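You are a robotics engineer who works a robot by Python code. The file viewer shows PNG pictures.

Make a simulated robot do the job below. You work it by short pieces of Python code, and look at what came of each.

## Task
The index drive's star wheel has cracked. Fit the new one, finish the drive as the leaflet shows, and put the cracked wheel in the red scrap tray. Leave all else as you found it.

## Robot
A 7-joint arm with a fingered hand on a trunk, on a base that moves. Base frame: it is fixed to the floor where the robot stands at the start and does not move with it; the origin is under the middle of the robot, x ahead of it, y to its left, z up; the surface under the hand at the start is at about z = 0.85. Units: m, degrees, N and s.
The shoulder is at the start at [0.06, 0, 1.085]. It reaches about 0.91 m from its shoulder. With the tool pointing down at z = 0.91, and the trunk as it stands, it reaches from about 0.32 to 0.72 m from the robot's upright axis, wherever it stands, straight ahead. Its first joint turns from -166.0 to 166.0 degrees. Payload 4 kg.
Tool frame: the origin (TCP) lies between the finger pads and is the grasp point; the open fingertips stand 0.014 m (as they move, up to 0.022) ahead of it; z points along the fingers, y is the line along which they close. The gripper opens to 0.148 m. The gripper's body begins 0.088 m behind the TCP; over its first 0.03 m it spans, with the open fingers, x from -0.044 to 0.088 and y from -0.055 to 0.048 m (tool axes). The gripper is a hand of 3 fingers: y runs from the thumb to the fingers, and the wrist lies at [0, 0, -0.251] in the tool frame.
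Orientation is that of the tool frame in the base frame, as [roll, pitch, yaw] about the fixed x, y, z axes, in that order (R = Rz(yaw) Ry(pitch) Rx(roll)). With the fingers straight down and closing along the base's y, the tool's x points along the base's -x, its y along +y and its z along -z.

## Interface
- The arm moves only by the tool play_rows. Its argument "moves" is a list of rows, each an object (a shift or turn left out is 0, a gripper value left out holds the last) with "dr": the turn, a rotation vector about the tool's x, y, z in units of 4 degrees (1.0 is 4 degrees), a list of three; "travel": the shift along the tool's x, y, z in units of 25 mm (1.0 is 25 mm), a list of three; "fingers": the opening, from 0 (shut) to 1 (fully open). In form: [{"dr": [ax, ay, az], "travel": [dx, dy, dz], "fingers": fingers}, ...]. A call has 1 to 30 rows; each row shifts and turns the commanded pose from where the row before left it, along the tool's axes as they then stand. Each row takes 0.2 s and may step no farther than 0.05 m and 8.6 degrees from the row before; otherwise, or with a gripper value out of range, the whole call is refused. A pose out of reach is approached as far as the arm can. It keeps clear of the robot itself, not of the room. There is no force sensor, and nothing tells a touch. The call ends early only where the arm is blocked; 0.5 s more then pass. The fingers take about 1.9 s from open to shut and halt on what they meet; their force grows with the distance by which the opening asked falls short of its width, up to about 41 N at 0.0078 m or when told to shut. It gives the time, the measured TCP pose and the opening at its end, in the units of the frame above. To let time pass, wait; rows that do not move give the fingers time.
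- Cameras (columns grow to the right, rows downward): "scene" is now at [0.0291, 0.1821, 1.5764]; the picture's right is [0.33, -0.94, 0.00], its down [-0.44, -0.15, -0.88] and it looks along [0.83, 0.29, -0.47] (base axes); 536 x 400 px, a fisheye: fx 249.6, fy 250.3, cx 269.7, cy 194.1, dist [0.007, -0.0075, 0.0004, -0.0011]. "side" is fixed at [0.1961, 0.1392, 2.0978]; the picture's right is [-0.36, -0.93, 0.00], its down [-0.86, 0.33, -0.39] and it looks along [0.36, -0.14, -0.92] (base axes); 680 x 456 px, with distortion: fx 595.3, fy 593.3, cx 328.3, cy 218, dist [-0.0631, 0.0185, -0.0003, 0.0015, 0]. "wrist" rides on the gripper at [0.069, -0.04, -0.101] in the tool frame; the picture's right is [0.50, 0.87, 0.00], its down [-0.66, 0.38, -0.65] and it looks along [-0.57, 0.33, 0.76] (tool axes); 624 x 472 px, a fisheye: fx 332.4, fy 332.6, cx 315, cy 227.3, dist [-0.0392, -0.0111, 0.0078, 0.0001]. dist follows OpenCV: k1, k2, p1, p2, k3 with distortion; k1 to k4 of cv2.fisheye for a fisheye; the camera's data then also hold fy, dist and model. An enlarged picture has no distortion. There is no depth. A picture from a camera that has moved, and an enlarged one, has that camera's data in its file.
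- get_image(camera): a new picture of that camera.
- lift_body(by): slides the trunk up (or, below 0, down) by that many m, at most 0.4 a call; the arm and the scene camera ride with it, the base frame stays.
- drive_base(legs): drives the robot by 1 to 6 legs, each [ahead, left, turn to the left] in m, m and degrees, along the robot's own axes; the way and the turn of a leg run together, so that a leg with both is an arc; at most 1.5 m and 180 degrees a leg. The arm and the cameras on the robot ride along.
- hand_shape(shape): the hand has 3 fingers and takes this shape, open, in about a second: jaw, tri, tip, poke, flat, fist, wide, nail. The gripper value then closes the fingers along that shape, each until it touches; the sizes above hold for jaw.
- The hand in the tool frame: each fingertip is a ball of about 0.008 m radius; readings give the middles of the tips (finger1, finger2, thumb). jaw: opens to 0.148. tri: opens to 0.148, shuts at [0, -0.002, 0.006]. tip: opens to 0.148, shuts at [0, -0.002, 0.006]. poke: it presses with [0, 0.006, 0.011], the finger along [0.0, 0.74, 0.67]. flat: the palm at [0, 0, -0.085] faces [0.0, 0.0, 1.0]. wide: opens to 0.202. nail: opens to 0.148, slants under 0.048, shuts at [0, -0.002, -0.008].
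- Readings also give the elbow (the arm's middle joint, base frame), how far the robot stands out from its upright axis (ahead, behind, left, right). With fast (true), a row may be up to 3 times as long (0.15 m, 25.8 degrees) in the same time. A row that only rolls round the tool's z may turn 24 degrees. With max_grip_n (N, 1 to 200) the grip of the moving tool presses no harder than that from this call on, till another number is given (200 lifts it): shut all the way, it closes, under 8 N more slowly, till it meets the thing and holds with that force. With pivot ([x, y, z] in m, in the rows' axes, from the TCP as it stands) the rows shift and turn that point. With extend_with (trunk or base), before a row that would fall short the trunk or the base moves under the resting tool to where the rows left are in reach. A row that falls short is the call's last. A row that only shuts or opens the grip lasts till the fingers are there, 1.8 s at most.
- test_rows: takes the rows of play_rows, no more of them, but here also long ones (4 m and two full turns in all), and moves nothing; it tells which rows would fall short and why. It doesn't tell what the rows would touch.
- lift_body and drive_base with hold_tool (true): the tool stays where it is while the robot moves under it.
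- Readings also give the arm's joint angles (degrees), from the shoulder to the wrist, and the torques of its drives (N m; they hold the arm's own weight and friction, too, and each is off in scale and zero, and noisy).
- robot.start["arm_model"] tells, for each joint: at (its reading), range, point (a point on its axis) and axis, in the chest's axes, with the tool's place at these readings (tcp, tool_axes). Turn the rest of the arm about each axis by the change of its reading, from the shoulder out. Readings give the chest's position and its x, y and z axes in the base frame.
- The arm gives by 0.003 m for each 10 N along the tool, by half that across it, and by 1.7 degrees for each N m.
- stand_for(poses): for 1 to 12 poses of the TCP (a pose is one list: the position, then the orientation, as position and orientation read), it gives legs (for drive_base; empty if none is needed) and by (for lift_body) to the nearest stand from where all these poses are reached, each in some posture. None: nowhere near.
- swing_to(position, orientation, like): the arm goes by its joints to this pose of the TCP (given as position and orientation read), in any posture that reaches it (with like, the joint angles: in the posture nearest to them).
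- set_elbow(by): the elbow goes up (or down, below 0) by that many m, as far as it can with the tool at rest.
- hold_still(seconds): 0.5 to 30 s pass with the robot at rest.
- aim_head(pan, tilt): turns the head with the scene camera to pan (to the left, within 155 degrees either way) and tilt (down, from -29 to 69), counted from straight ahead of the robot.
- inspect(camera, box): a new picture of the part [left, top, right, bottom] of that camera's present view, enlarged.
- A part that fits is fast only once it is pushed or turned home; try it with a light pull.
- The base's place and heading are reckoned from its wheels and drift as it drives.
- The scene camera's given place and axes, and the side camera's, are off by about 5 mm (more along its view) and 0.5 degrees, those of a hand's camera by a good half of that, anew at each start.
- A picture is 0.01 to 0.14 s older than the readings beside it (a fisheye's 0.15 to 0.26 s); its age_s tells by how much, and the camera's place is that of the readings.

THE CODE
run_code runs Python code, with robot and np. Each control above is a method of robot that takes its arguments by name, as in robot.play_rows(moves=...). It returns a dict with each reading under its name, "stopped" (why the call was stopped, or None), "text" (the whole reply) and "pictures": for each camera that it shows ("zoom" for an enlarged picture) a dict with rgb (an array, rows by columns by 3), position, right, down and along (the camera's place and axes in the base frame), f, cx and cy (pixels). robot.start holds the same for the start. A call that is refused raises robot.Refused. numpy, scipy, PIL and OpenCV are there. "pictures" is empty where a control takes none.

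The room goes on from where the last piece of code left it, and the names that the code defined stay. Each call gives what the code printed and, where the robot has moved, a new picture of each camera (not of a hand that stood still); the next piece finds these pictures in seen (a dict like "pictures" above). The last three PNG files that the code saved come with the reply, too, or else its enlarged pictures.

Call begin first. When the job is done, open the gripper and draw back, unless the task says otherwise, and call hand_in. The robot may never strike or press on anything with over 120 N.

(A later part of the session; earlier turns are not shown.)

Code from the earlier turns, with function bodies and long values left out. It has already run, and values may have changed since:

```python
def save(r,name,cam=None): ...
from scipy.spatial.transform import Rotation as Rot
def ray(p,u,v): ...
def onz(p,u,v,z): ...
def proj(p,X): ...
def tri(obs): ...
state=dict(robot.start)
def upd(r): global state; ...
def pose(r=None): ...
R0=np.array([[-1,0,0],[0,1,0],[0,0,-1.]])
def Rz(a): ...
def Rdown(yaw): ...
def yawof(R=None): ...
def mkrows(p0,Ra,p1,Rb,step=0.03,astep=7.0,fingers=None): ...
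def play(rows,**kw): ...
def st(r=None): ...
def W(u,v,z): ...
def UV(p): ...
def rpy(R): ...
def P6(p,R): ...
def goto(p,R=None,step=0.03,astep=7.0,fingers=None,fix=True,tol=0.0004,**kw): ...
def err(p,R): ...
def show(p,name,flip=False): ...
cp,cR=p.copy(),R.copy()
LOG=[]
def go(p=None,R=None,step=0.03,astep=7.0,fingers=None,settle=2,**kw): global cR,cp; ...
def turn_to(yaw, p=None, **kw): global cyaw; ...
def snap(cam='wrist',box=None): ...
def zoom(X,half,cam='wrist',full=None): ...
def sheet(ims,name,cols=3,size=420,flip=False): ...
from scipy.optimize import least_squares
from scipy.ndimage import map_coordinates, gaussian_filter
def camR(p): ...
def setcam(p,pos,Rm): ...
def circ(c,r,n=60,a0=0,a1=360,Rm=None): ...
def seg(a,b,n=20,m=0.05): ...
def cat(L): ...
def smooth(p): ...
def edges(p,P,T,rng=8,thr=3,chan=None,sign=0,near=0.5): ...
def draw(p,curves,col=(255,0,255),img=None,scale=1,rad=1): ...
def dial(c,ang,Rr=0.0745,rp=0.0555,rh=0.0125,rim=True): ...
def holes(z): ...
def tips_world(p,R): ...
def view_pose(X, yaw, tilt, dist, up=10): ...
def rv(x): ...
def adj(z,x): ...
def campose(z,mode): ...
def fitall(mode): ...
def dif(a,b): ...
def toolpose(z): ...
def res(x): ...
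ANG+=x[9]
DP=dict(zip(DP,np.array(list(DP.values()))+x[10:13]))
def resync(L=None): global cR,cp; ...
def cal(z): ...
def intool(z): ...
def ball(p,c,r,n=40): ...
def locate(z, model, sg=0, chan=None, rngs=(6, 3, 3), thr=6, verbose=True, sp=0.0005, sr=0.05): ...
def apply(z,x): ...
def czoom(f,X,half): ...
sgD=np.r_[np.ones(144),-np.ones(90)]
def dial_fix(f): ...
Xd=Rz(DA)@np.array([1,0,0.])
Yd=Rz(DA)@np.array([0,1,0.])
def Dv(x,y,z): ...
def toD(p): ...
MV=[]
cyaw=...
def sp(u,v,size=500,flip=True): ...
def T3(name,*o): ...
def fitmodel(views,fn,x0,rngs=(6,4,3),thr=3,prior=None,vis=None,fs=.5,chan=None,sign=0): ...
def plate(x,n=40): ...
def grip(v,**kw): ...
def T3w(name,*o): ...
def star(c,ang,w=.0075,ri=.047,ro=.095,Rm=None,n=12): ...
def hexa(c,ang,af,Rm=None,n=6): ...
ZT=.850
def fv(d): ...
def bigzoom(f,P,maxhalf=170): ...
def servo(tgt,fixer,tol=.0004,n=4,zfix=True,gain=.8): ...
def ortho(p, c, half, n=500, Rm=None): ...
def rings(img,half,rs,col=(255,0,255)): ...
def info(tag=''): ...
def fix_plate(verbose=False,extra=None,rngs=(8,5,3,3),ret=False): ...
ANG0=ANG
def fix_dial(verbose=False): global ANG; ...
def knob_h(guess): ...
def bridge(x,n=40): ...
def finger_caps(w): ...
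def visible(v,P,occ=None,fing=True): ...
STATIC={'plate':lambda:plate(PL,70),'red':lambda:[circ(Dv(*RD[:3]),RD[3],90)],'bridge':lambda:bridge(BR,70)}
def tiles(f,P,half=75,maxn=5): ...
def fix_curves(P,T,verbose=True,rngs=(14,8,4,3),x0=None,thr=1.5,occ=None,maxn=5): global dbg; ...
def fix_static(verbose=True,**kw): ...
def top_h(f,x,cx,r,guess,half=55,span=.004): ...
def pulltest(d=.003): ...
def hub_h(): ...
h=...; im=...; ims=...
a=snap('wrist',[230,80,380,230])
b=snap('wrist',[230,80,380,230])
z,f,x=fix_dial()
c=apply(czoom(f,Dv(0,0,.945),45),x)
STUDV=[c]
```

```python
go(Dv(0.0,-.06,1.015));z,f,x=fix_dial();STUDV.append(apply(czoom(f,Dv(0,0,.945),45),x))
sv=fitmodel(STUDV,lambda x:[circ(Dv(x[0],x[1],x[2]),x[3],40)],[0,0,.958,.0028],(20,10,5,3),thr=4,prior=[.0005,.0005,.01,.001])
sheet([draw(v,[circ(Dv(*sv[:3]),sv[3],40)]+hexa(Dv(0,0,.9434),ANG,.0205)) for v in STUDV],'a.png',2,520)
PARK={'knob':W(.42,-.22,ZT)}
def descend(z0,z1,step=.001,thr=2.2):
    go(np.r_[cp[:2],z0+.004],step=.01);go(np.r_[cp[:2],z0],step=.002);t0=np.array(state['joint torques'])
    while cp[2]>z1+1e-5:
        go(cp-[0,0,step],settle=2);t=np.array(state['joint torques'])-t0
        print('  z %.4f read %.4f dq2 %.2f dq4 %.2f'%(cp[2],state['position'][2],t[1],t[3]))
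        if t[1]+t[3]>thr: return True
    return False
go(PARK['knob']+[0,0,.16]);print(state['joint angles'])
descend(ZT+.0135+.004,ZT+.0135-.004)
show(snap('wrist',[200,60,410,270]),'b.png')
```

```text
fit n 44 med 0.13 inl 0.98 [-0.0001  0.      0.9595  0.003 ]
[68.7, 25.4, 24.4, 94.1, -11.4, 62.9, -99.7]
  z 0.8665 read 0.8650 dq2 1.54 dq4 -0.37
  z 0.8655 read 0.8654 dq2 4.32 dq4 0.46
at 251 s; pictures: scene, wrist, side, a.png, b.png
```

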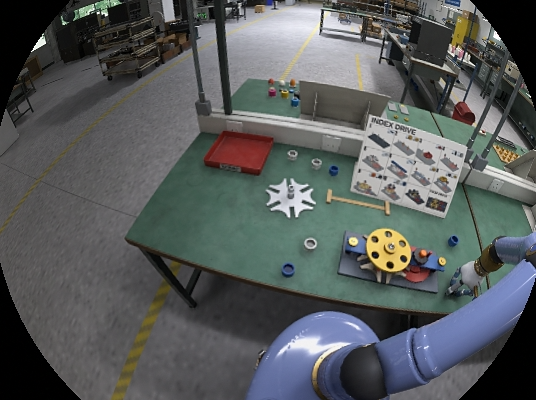

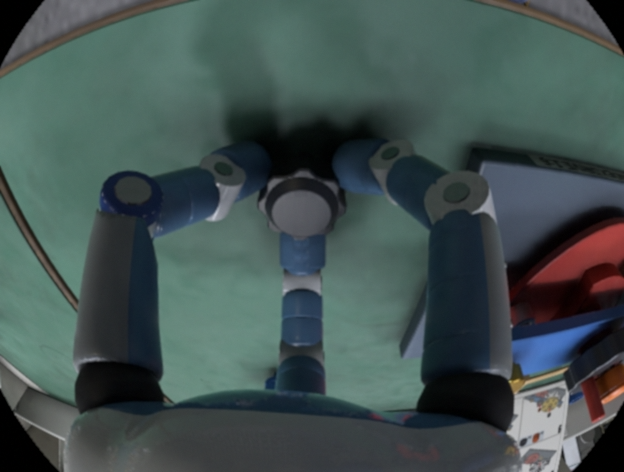

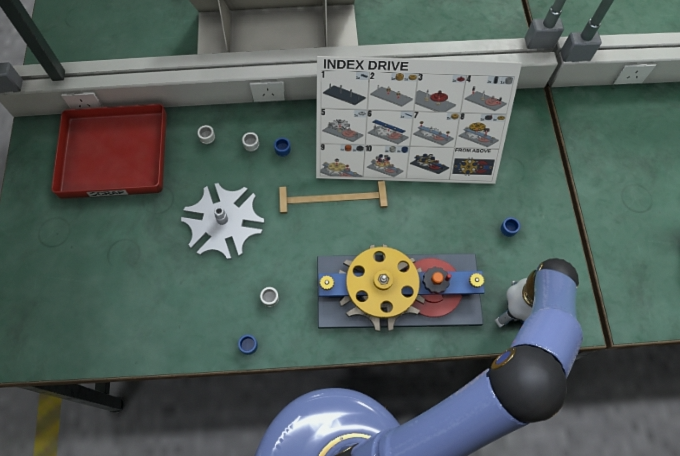

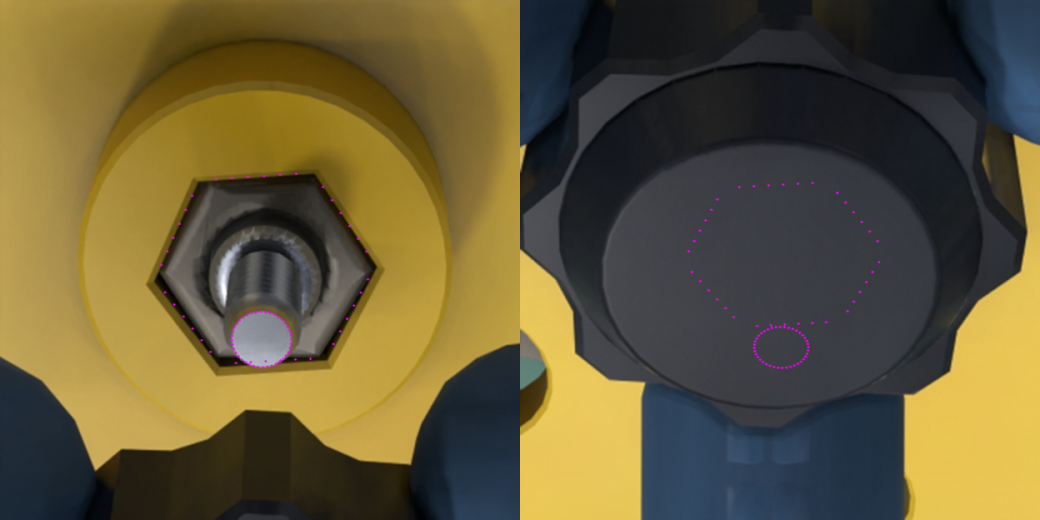

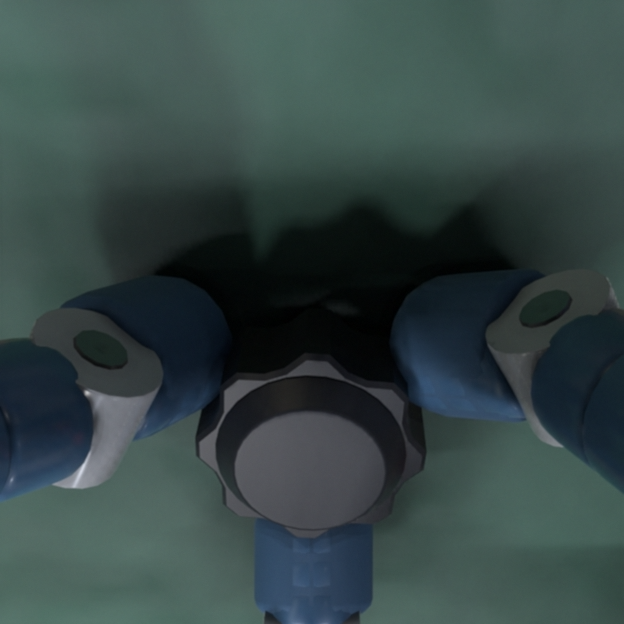

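```python
a=cal(snap('wrist',[245,130,365,250]));grip(fv(.048));b=cal(snap('wrist',[245,130,365,250]));info()
def fit_top(v,c0,r,rngs=(15,8,4,3),thr=1.5,pz=1e-5,pr=1e-5,n=60):
    x=fitmodel([v] if isinstance(v,dict) else v,lambda x:[circ(x[:3],x[3],n)],list(c0)+[r],rngs,thr=thr,prior=[.01,.01,pz,pr]);return x
for v in (a,b):
    x=fit_top(v,v['p']+[0,0,.005],.0107,pz=.01);print(UV(x[:3]),x[:3]-v['p'])
go(cp+[0,0,.03],step=.005);go(cp+[0,0,.09])
f=cal(snap());c=czoom(f,PARK['knob']+[0,0,.01],45)
sheet([a,b,c],'a.png',3,520)
```

```text
lag [-0.2  0.4 -3. ] dyaw 0.1 w 0.0474 tq [-0.21, -22.12, 1.89, -5.64, 0.05, -0.06, -0.04] q7 -93.9
fit n 64 med 0.14 inl 1.00 [ 0.3347 -0.3343  0.8721  0.0107]
[ 0.4194 -0.2189  0.8721] [0.0002 0.0005 0.007 ]
fit n 19 med 0.25 inl 0.68 [ 0.3354 -0.3349  0.865   0.0107]
[ 0.4202 -0.2193  0.865 ] [ 0.001  -0.0004  0.0024]
at 255 s; pictures: scene, wrist, side, a.png
```

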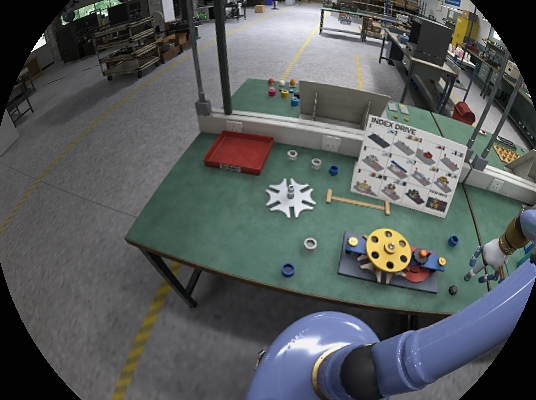

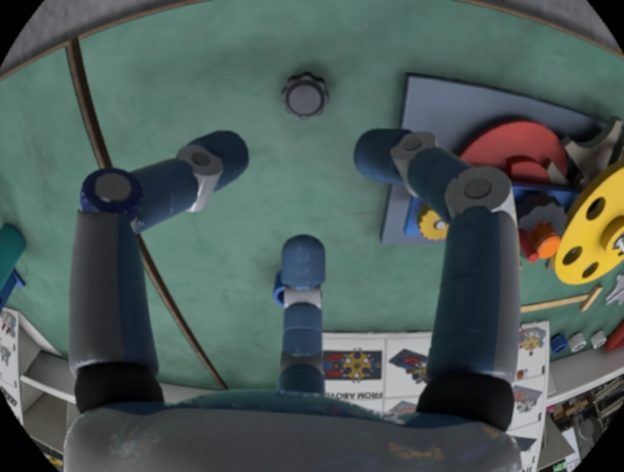

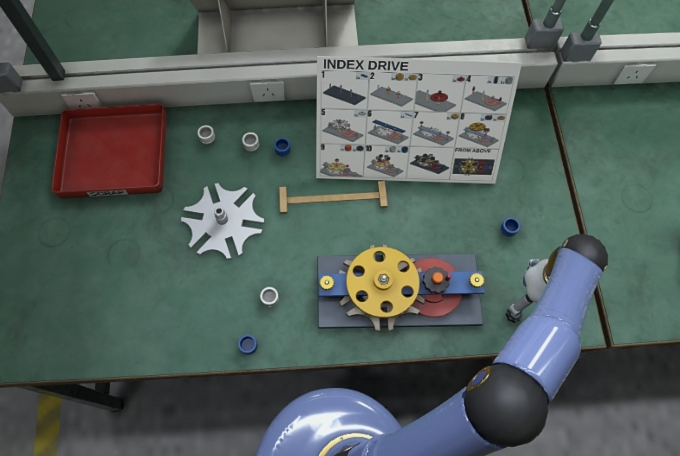

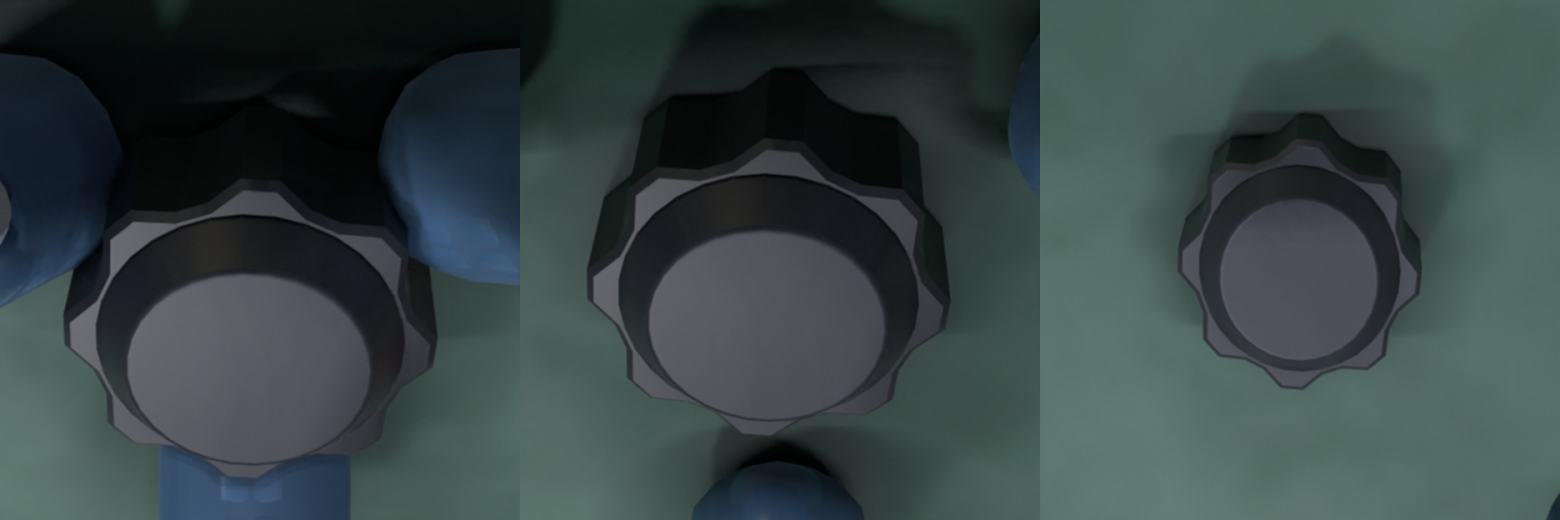

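```python
def find_circle(v,c0,r,span=.006,step=.0004,dr=.0004,clip=25):
    # coarse search in the level plane for a ring edge of radius r
    n=241;half=span+r+.002;img=gaussian_filter(ortho(v,c0,half,n).astype(np.float32),(1,1,0));s=(n-1)/2/half
    t=np.radians(np.arange(0,360,6));g=np.arange(-span,span+1e-9,step);gx,gy=np.meshgrid(g,g)
    def smp(rr):
        X=(n-1)/2+s*(gx.ravel()[:,None]+rr*np.cos(t));Y=(n-1)/2-s*(gy.ravel()[:,None]+rr*np.sin(t))
        return np.stack([map_coordinates(img[...,c],[Y,X],order=1,mode='nearest') for c in range(3)],-1)
    sc=np.linalg.norm(smp(r-dr)-smp(r+dr),axis=2).clip(0,clip).mean(1);i=sc.argmax()
    return np.array(c0)+gx.ravel()[i]*Xd+gy.ravel()[i]*Yd
k0=find_circle(c,PARK['knob']+[0,0,.019],.0107);k1=find_circle(b,PARK['knob']+[0,0,.019],.0107);print(UV(k0),UV(k1))
xb=fit_top(b,k1,.0107,(6,4,3),pz=.01);xc=fit_top(c,k0,.0107,(6,4,3));print(UV(xb[:3]),UV(xc[:3]),tri([(b,*proj(b,xb[:3])[0]),(c,*proj(c,xc[:3])[0])]))
PARK['knob']=np.r_[xc[:2],ZT]
# cap: handle lies at drive +x; put it midway between two fingers, on the camera's side or opposite
go(cp+[0,0,.02]);grip(fv(.036))
LOG.clear()
turn_to(-50,Dv(.11,0,1.0))
z,f,x=fix_static();v1=apply(czoom(f,Dv(.11,0,.94),60),x)
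turn_to(-80,Dv(.11,0,1.0))
z,f,x=fix_static();v2=apply(czoom(f,Dv(.11,0,.94),60),x)
cs=[circ(Dv(.11,0,.9513),.009),circ(Dv(.11,0,.950),.0105),circ(Dv(.11,0,.9345),.0105),circ(Dv(.11,0,.9343),.028)]
sheet([draw(v1,cs),draw(v2,cs),draw(MV[0][1],cs),draw(MV[2][1],cs)],'a.png',2,624)
```

```text
[ 0.4168 -0.2198  0.869 ] [ 0.4149 -0.2186  0.869 ]
fit n 39 med 0.38 inl 0.77 [ 0.3314 -0.3326  0.8678  0.0107]
fit n 64 med 0.15 inl 0.98 [ 0.332  -0.3349  0.869   0.0106]
[ 0.4157 -0.2183  0.8678] [ 0.417  -0.2202  0.869 ] (array([ 0.3341, -0.3348,  0.8635]), [0.0009, 0.0009])
  fix n 125 med 0.23 inl 0.98   fix n 100 med 0.26 inl 0.98
at 260 s; pictures: scene, wrist, side, a.png
```

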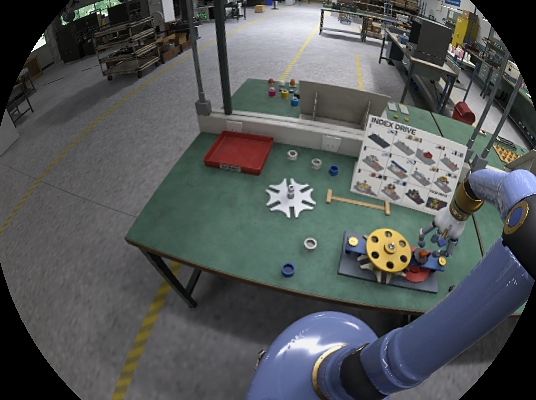

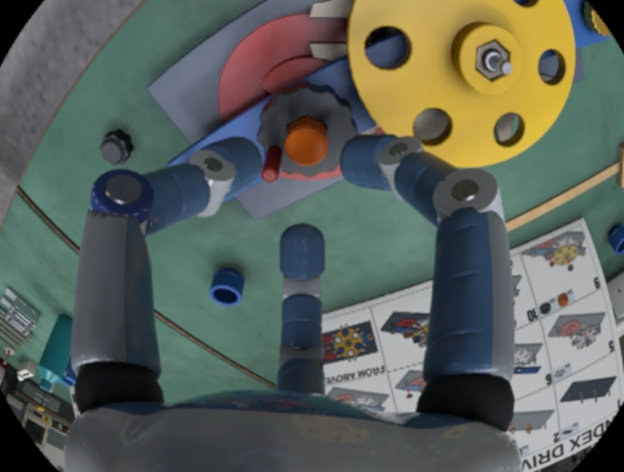

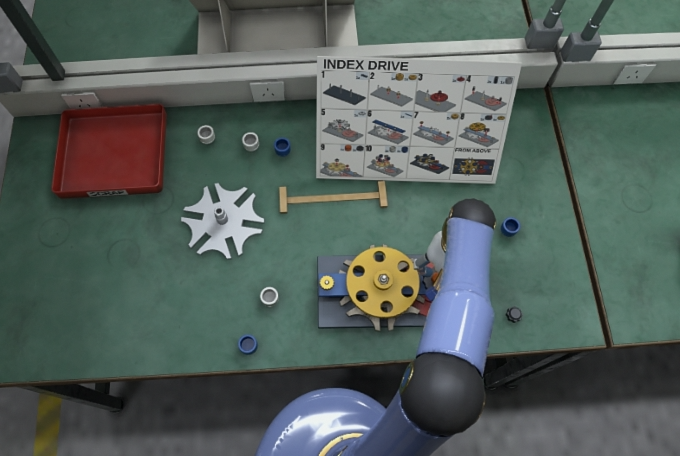

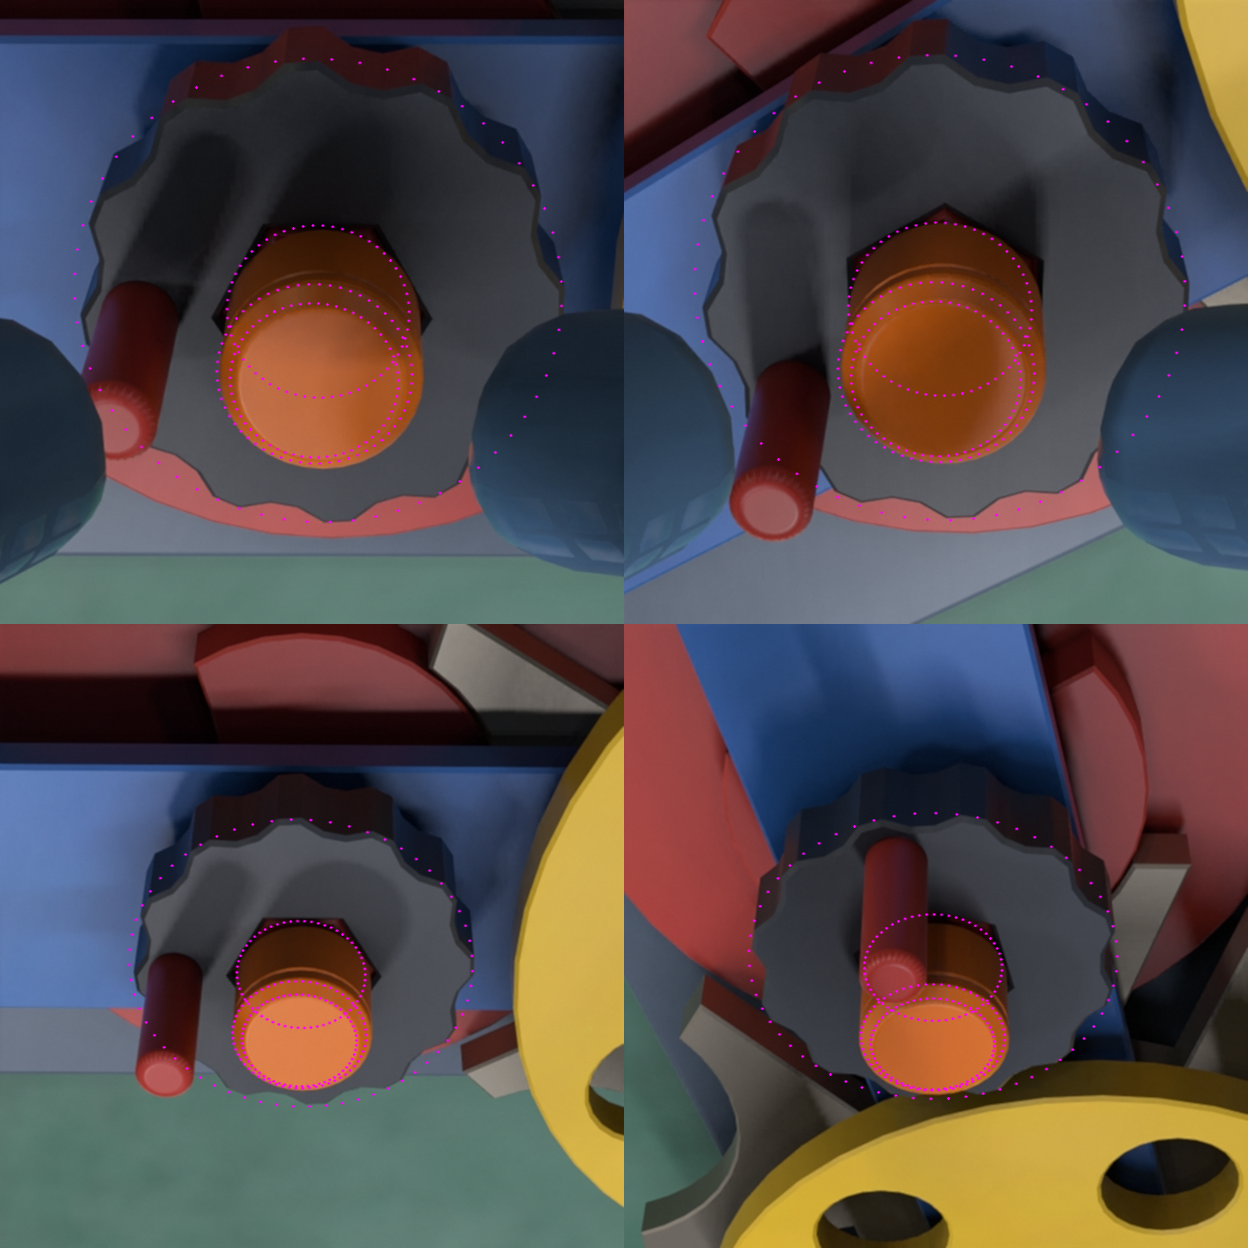

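```python
def fixer_circle(c,r,half=50,static=True,span=.004):
    def fx():
        if static: z,f,x=fix_static(False)
        else: f=cal(snap());x=np.zeros(6)
        v=apply(czoom(f,c,half),x);c0=find_circle(v,c,r,span,.0003,.0003)
        import io,contextlib
        with contextlib.redirect_stdout(io.StringIO()): k_=fit_top(v,c0,r,(5,3),pr=.0003)
        d=np.r_[np.array(c[:2])-k_[:2],0];x=x.copy();x[:3]+=d
        global dbg;dbg=[draw(v,[circ(k_[:3],k_[3])])];dbg.append(k_)
        v=apply(v,np.r_[d,0,0,0]);return v,apply(f,np.r_[d,0,0,0]),x
    return fx
CAP=Dv(.1096,0.0001,.9513);fcap=fixer_circle(CAP,.009)
go(Dv(.1096,0,.98));servo(Dv(.1096,0,.98),fcap,n=2);im0=dbg[0]
go(cp-[0,0,.022],step=.004);servo(Dv(.1096,0,.958),fcap,n=2);im1=dbg[0];info()
descend(cp[2]-.003,cp[2]-.0065)
z,f,x=fcap();print(toD(z['p']))
sheet([im0,im1,snap('wrist',[200,70,410,280])],'a.png',3,520)
```

```text
servo e [ 0.61 -1.03 -0.31] tilt [-0.05  0.07] corr [-0.6  2.1  0.5] [0.01 0.05 0.04]
 servo e [-0.08  1.29  2.42] tilt [-0.22  0.15] corr [-0.7  0.6 -1.3] [ 0.06  0.24 -0.03]
 servo e [ 0.5  -1.44 -1.05] tilt [-0.03  0.1 ] corr [-0.9  1.4  1.1] [ 0.   -0.    0.06]
 servo e [ 1.24 -1.29 -2.1 ] tilt [0.07 0.37] corr [-1.3  1.4  1.8] [ 0.3  -0.11  0.06]
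 servo e [-0.63 -0.45  0.28] tilt [-0.04  0.09] corr [-0.5  1.4  1. ] [0.05 0.01 0.02]
 servo e [-0.18 -0.74 -0.39] tilt [0.19 0.45] corr [-0.9  1.8  1.5] [ 0.42 -0.22  0.1 ]
 lag [-0.4 -0.5 -1. ] dyaw 0.0 w 0.0364 tq [0.26, -17.37, 1.55, -6.8, 0.09, 0.04, -0.06] q7 -45.1
  z 0.9542 read 0.9539 dq2 0.02 dq4 0.13
  z 0.9532 read 0.9536 dq2 0.37 dq4 0.05
  z 0.9522 read 0.9511 dq2 0.37 dq4 0.02
  z 0.9512 read 0.9500 dq2 1.42 dq4 1.34
[ 0.1099 -0.0003  0.9518]
at 271 s; pictures: scene, wrist, side, a.png
```

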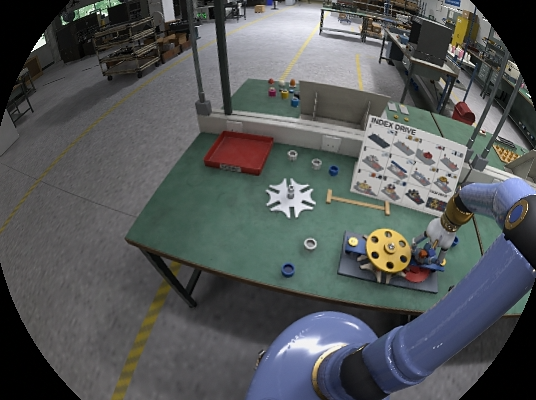

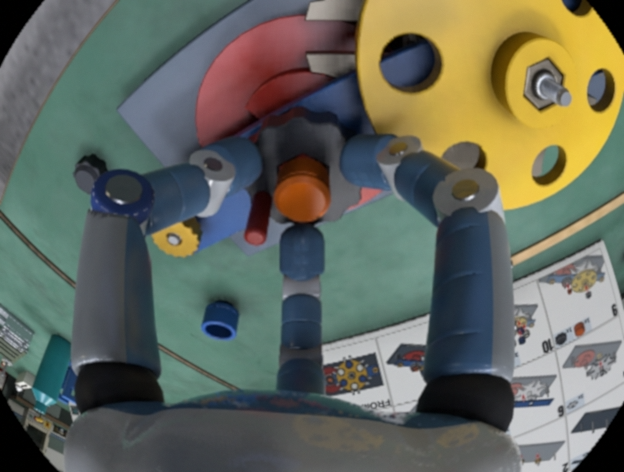

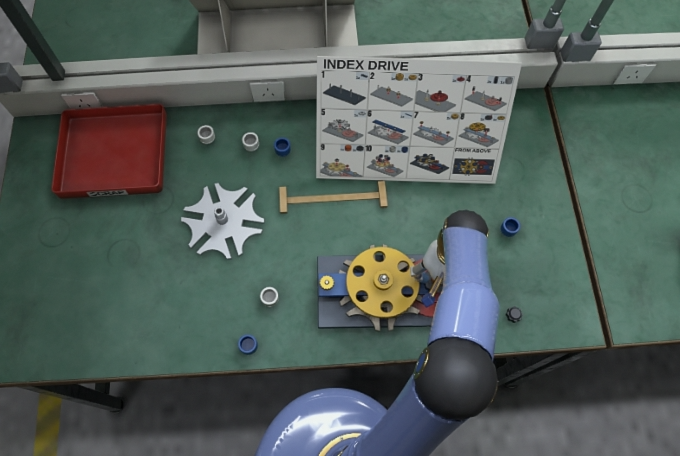

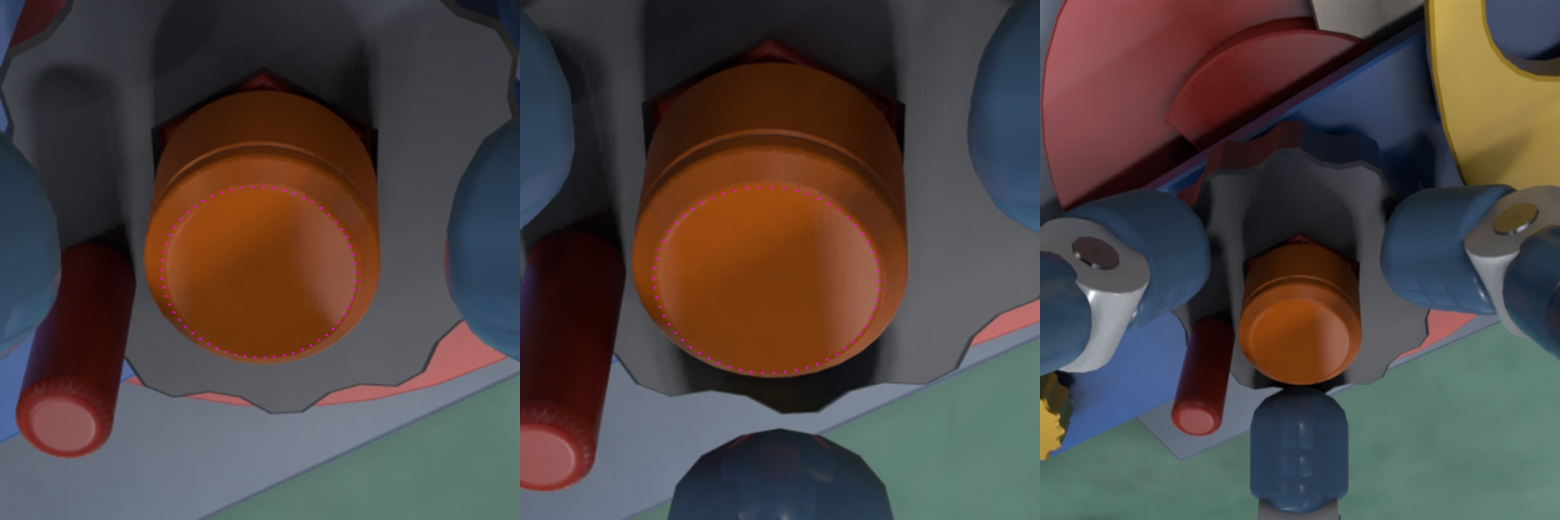

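```python
go(cp+[0,0,.0005]);grip(0,max_grip_n=22);info('gripped');print(state['fingertips'])
a=snap('wrist',[230,90,380,240]);S1=snap('side',[305,220,505,350])
go(cp+[0,0,.009],step=.001,settle=2);info('pull');print(state['fingertips'])
b=snap('wrist',[230,90,380,240]);sheet([a,b],'a.png',2,624)
```

```text
gripped lag [-0.9 -0.9 -1. ] dyaw 0.0 w 0.0185 tq [0.72, -19.08, 1.37, -6.31, 0.02, 0.58, -0.08] q7 -45.0
[[0.0151, 0.0086, 0.0055], [-0.0131, 0.0072, 0.0051], [-0.0005, -0.0147, 0.0052]]
pull lag [-0.7 -0.4 -0.7] dyaw 0.0 w 0.0185 tq [0.25, -16.6, 1.41, -6.97, 0.08, 0.03, -0.05] q7 -45.5
[[0.015, 0.0079, 0.0043], [-0.0118, 0.0075, 0.0054], [-0.0005, -0.0147, 0.0052]]
at 276 s; pictures: scene, wrist, side, a.png
```

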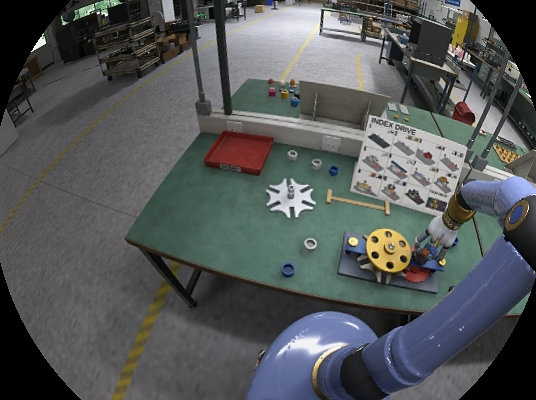

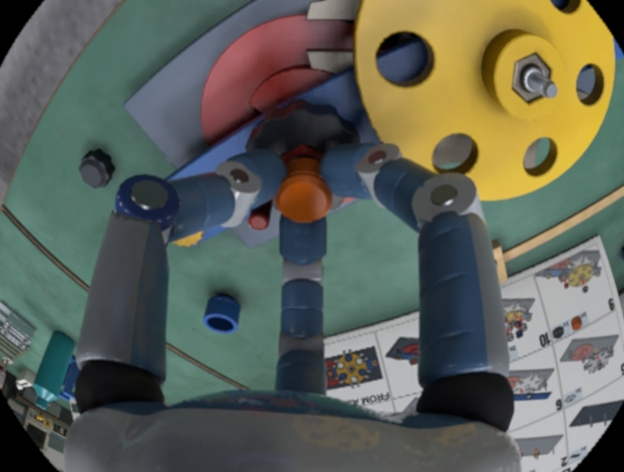

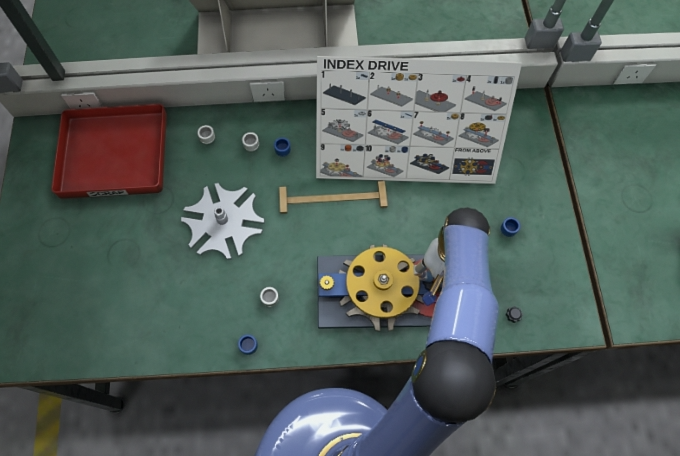

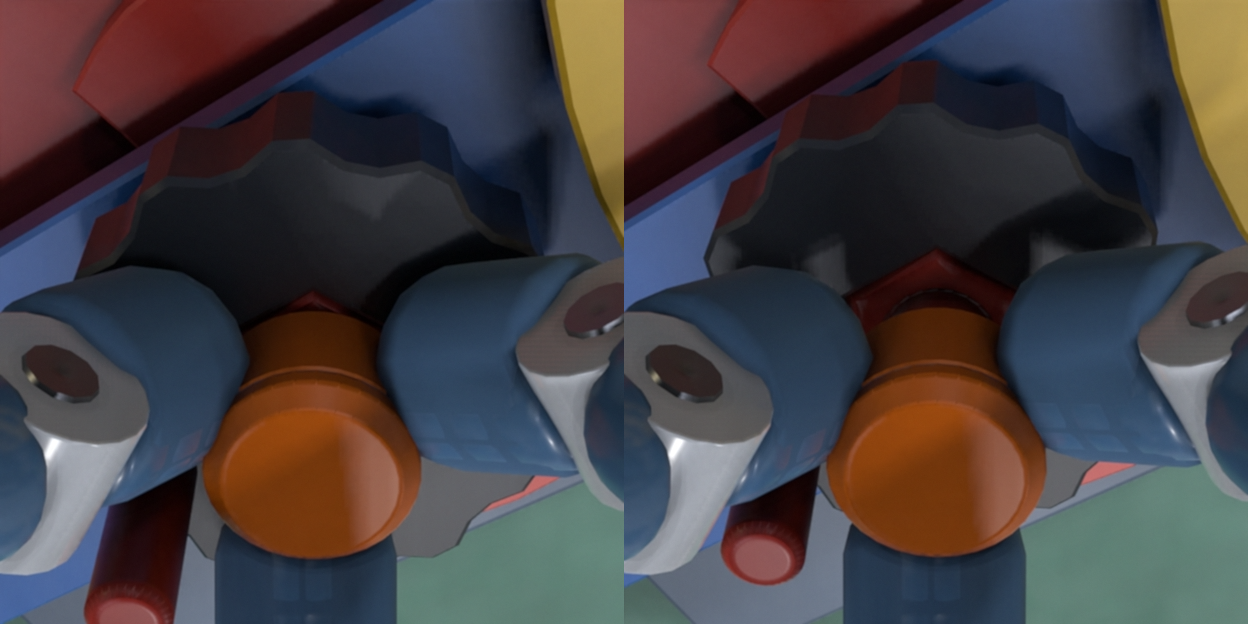

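```python
go(cp+[0,0,.012],step=.002);go(cp+[0,0,.03],step=.006);info()
z,f,x=fix_static();SH1=apply(czoom(f,Dv(.11,0,.94),50),x);CAPH=cal(snap('wrist',[245,130,365,250]))
PARK['cap']=W(.42,-.30,ZT)
go(cp+[0,0,.02]);go(np.r_[PARK['cap'][:2],cp[2]]);LOG.clear()
descend(.869,.862)
a=cal(snap('wrist',[245,130,365,250]));grip(fv(.036));b=cal(snap('wrist',[245,130,365,250]));info()
go(cp+[0,0,.03],step=.005);go(cp+[0,0,.11])
sheet([SH1,CAPH,a,b],'a.png',2,560)
```

```text
lag [-2.2 -1.5 -1.9] dyaw -0.1 w 0.0186 tq [0.07, -16.83, 1.35, -7.02, 0.06, 0.01, -0.05] q7 -47.8
  fix n 91 med 0.18 inl 0.97   z 0.8680 read 0.8679 dq2 0.31 dq4 -0.04
  z 0.8670 read 0.8661 dq2 -0.02 dq4 0.06
  z 0.8660 read 0.8639 dq2 -0.04 dq4 0.12
  z 0.8650 read 0.8644 dq2 2.58 dq4 1.33
 lag [-0.6  1.6 -2.7] dyaw -0.1 w 0.0346 tq [0.02, -25.99, 1.58, -6.63, 0.04, -0.05, -0.03] q7 -73.6
at 297 s; pictures: scene, wrist, side, a.png
```

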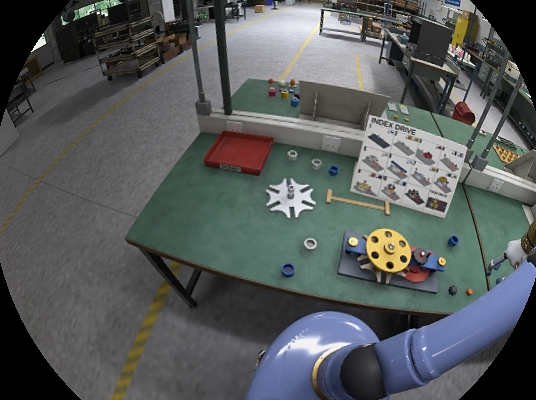

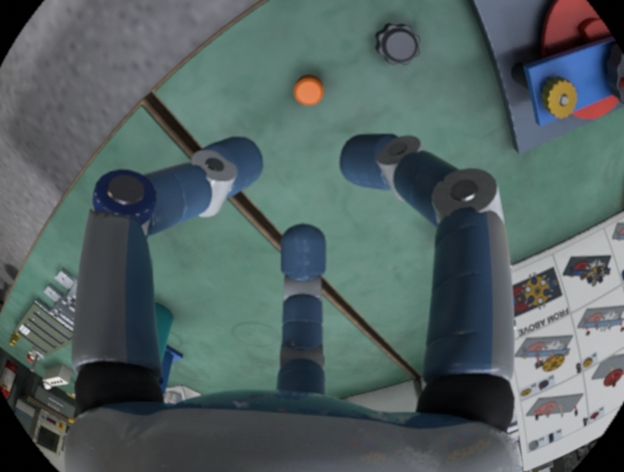

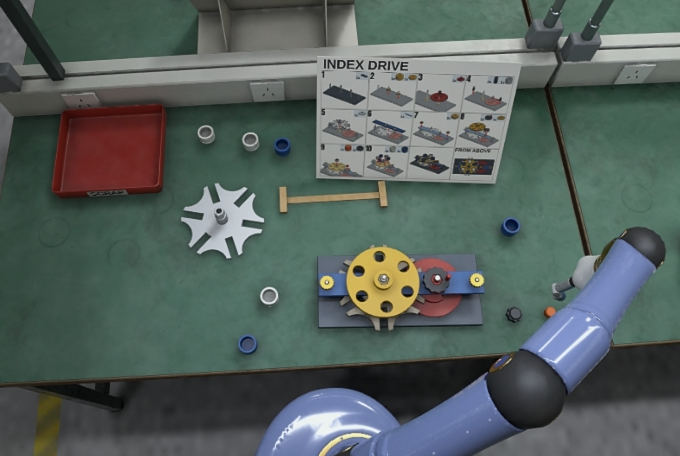

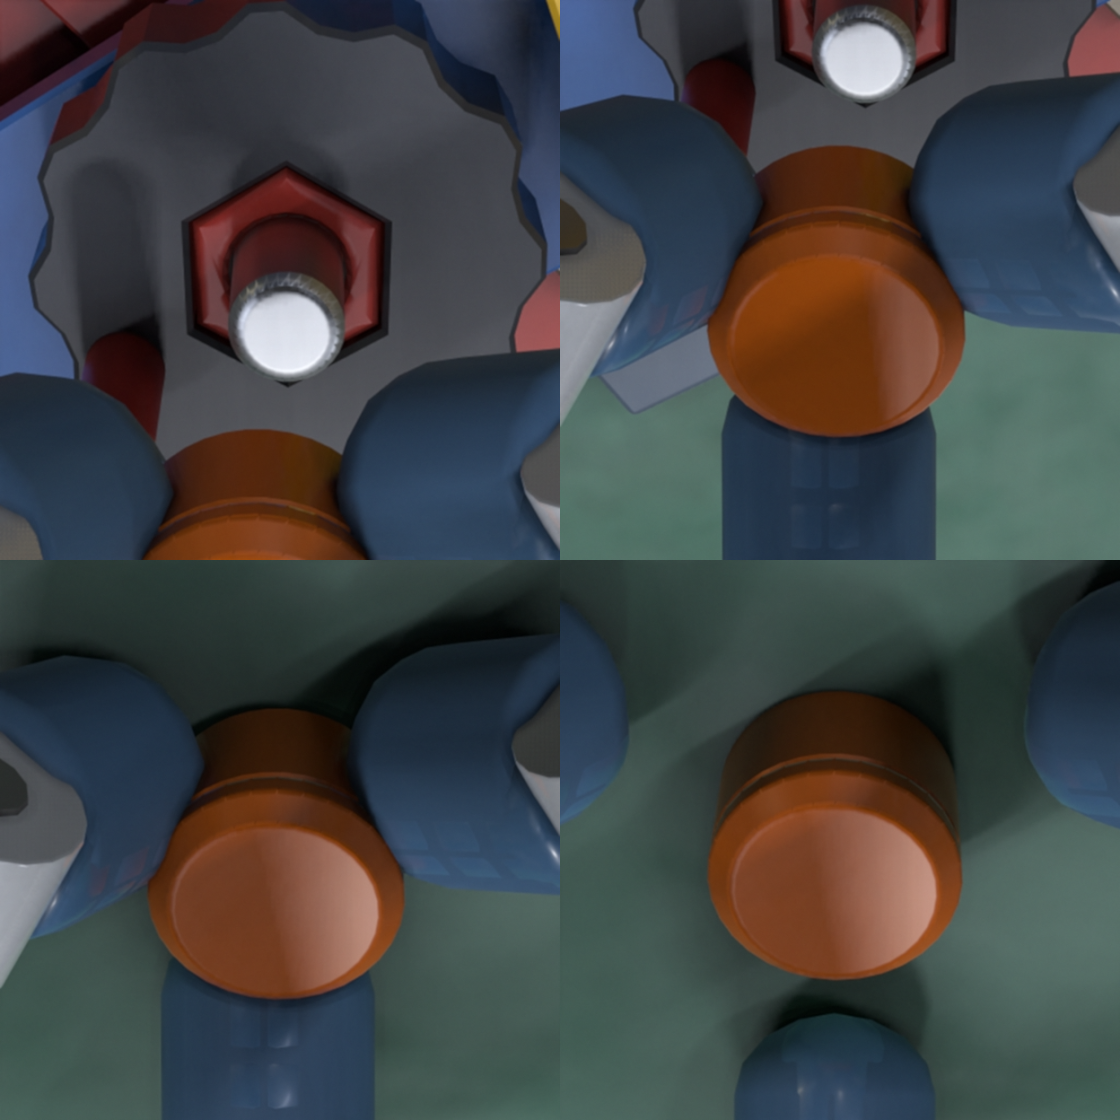

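```python
f=cal(snap());c=czoom(f,PARK['cap']+[0,0,.015],45);k0=find_circle(c,PARK['cap']+[0,0,.016],.009);PARK['cap']=np.r_[k0[:2],ZT];print(UV(k0))
grip(fv(.058));turn_to(-50,Dv(0,0,1.01));resync(LOG[-3:])
go(Dv(0,0,.965),step=.01);z,f=servo(Dv(0,0,.965),fix_dial,n=2)
descend(cp[2]-.016,cp[2]-.023)
z,f,x=fix_dial();print(toD(z['p']),ANG-ANG0)
show(snap('wrist',[200,70,410,280]),'a.png')
```

```text
[ 0.4173 -0.2979  0.866 ]
resync 3 [-0.4632  0.7719  0.1578] [ 0.2407  0.19   -0.0664]
 servo e [-1.97 -1.44  0.43] tilt [-0.32  0.35] corr [0.  0.1 0.5] [0.1  0.07 0.  ]
 servo e [-0.21  0.21  0.57] tilt [-0.29  0.28] corr [ 0.3 -0.9  0.3] [-0.01 -0.1   0.  ]
  z 0.9483 read 0.9476 dq2 0.16 dq4 -0.02
  z 0.9473 read 0.9476 dq2 0.37 dq4 0.03
  z 0.9463 read 0.9469 dq2 2.66 dq4 0.86
[ 0.0019 -0.0004  0.9474] 4.851558682727008
at 309 s; pictures: scene, wrist, side, a.png
```

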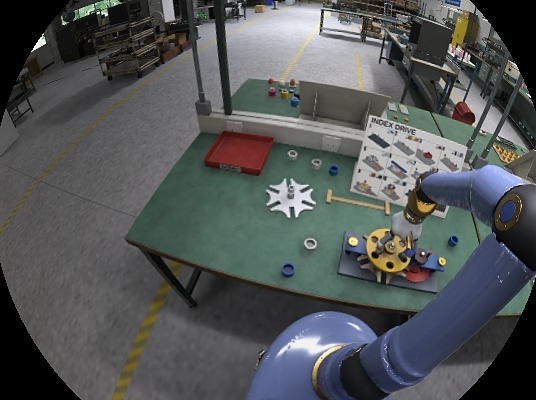

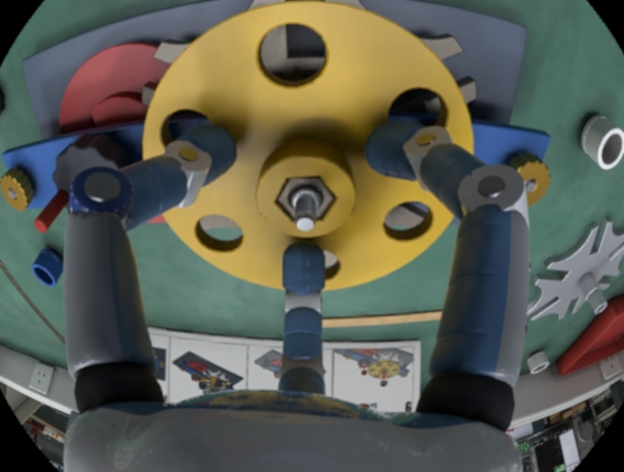

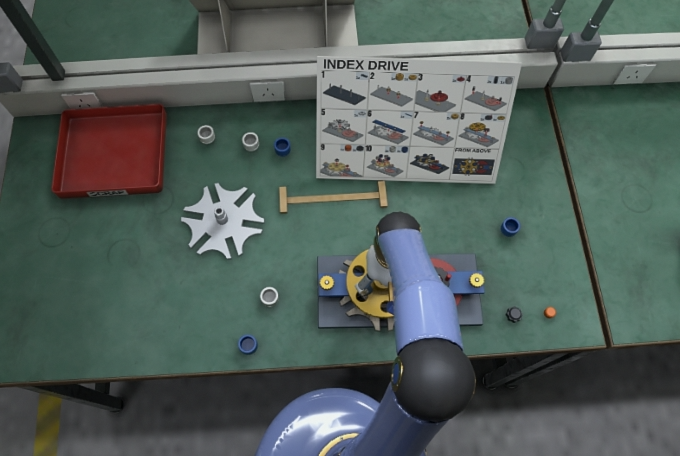

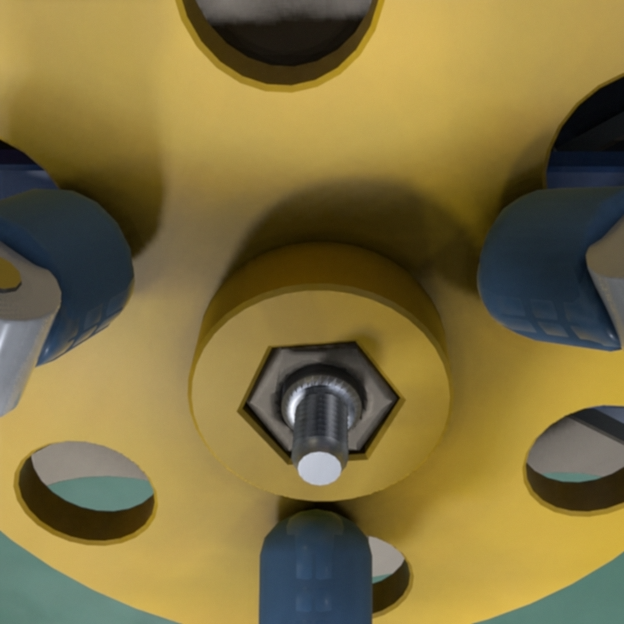

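```python
def level(z,yaw=None,gain=.8):
    # take the measured tilt out of the command, and relabel the tracked pose as level
    global cR
    a=z['R'][:,2];w=np.cross(a,[0,0,-1.])*gain
    R=cR.copy();go(cp,rv(w)@cR,settle=1);cR=R;LOG.clear()
go(cp+[0,0,.003]);level(z)
z,f=servo(Dv(0,0,.9485),fix_dial,n=3)
go(cp-[0,0,.001]);grip(0,max_grip_n=22);info('gripped');print(state['fingertips'])
z0,f,x=fix_dial();a=snap('wrist',[200,70,410,280]);print(toD(z0['p']))
go(cp+[0,0,.008],step=.001);info();z1,f,x=fix_static();print(toD(z1['p']));b=snap('wrist',[200,70,410,280])
sheet([a,b],'a.png',2,624)
```

```text
servo e [ 1.57  2.61 -0.71] tilt [0.19 0.25] corr [-0.6 -0.1 -0.2] [0.02 0.04 0.  ]
 servo e [ 0.19  0.16 -0.3 ] tilt [0.17 0.24] corr [-0.1 -0.8  0.4] [-0.02  0.06  0.  ]
gripped lag [-0.4 -1.3 -0.5] dyaw 0.2 w 0.0343 tq [0.03, -15.3, 1.72, -7.07, 0.07, -0.41, -0.04] q7 -57.6
[[0.0236, 0.013, 0.006], [-0.0225, 0.0128, 0.0056], [-0.0002, -0.0238, 0.0057]]
[ 0.0014 -0.      0.9478]
 lag [-1.  -2.4 -1.3] dyaw 0.2 w 0.0334 tq [-0.2, -16.25, 2.36, -7.97, 0.28, -0.09, -0.07] q7 -58.2
  fix n 137 med 0.45 inl 0.94 [-0.0001 -0.0007  0.954 ]
at 316 s; pictures: scene, wrist, side, a.png
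```

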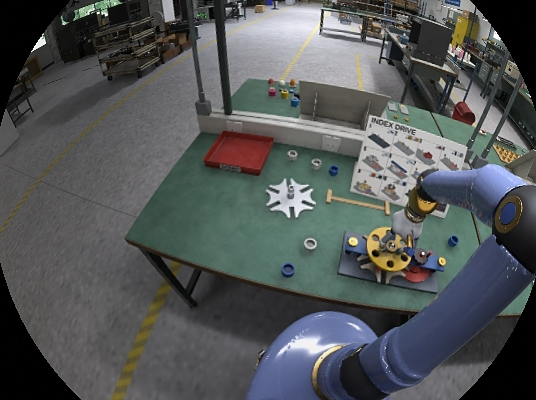

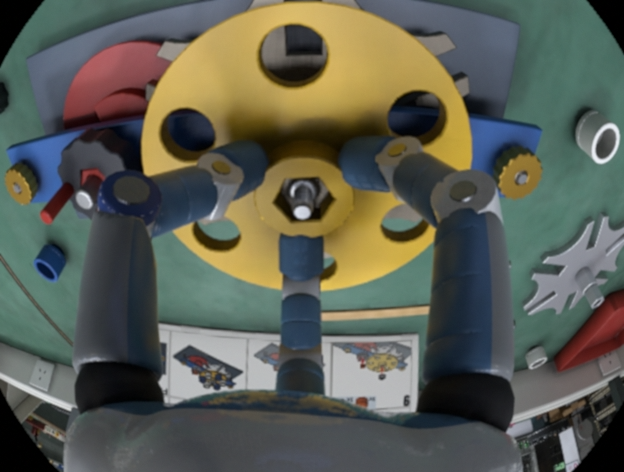

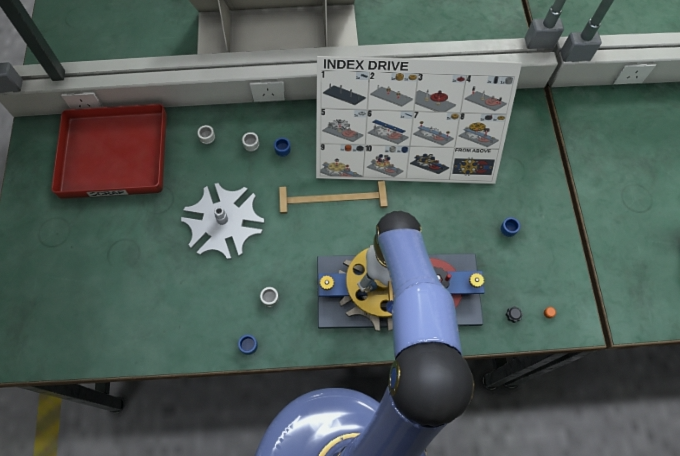

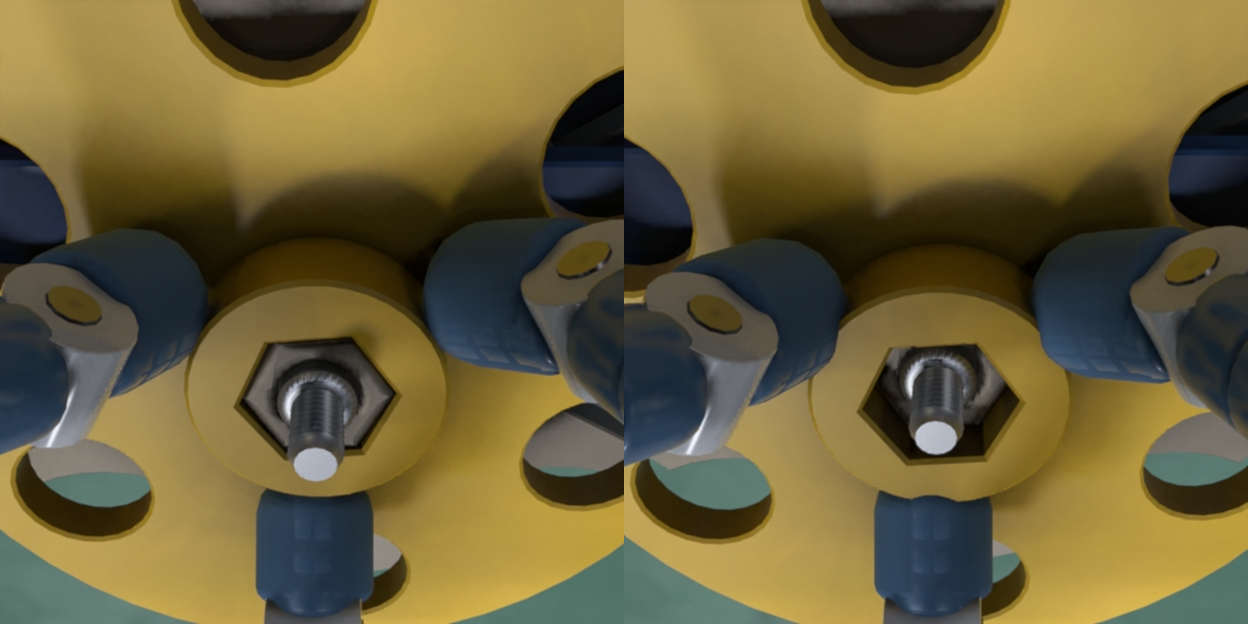

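```python
go(cp+[0,0,.018],step=.002);info();a=snap('wrist',[200,70,410,280])
go(cp+[0,0,.05],step=.005);info();b=snap('wrist',[200,70,410,280])
def held_fit(fn,c0,box,sg=0,chan=None,rngs=(25,12,6,3,3),thr=4,ang0=0,prior=(.01,.01,.003,3,3,20),occ={},verbose=True):
    # pose of a held part in the tool frame; fn(c,Rm) gives its curves; part's z is up (= -tool z)
    z=intool(snap('wrist',box));z['p']=np.zeros(3);z['R']=np.eye(3)
    F=R0.T@np.eye(3);x=np.zeros(6)
    mk=lambda x:(np.array(c0)+x[:3],Rot.from_rotvec(np.radians([x[3],x[4],0])).as_matrix()@F@Rz(ang0+x[5]))
    for rng in rngs:
        P,T=cat(fn(*mk(x)));e,n,ok=edges(z,P,T,rng,thr,chan=chan,sign=sg,near=.3);ok&=visible(z,P,{})
        s=least_squares(lambda x:np.r_[((proj(z,cat(fn(*mk(x)))[0])-e)*n).sum(1)[ok],x/np.array(prior)],x,loss='cauchy',f_scale=max(.7,rng/5),x_scale=[1e-3]*3+[1]*3);x=s.x
    c,Rm=mk(x)
    if verbose: print('held n',ok.sum(),'med %.2f'%np.median(np.abs(s.fun)),'c',np.round(c*1000,2),'tilt',x[3:5].round(2),'ang %.2f'%(ang0+x[5]))
    return c,Rm,draw(z,fn(c,Rm),rad=1.2)
def dial_m(c,Rm):
    P,T=cat(dial(np.zeros(3),0,**DP));return [(c+P@Rm.T,T@Rm.T)]
c,Rm,im=held_fit(dial_m,[0,0,.0175],[135,0,475,340],sgD,[.6,.6,-.5],ang0=ANG-cyaw)
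PARK['dial']=W(.45,.475,ZT)
go(np.r_[PARK['dial'][:2],cp[2]],step=.02)
descend(.849+c[2]+.009+.004,.849+c[2]+.009-.005)
sheet([a,b,im],'a.png',3,520)
```

```text
lag [ 0.1 -1.6 -1.4] dyaw 0.2 w 0.0332 tq [0.18, -15.54, 1.58, -8.41, 0.09, 0.09, -0.06] q7 -59.9
 lag [-2.  -1.5 -1.9] dyaw 0.2 w 0.0328 tq [0.08, -14.1, 1.32, -9.06, 0.05, 0.03, -0.04] q7 -63.7
held n 144 med 0.17 c [ 0.31  1.98 17.72] tilt [ 0.59 -0.98] ang 35.02
  z 0.8787 read 0.8761 dq2 -0.42 dq4 -0.05
  z 0.8777 read 0.8756 dq2 -0.65 dq4 0.39
  z 0.8767 read 0.8761 dq2 -0.33 dq4 0.35
  z 0.8757 read 0.8747 dq2 1.01 dq4 1.00
  z 0.8747 read 0.8745 dq2 3.06 dq4 1.78
at 334 s; pictures: scene, wrist, side, a.png
```

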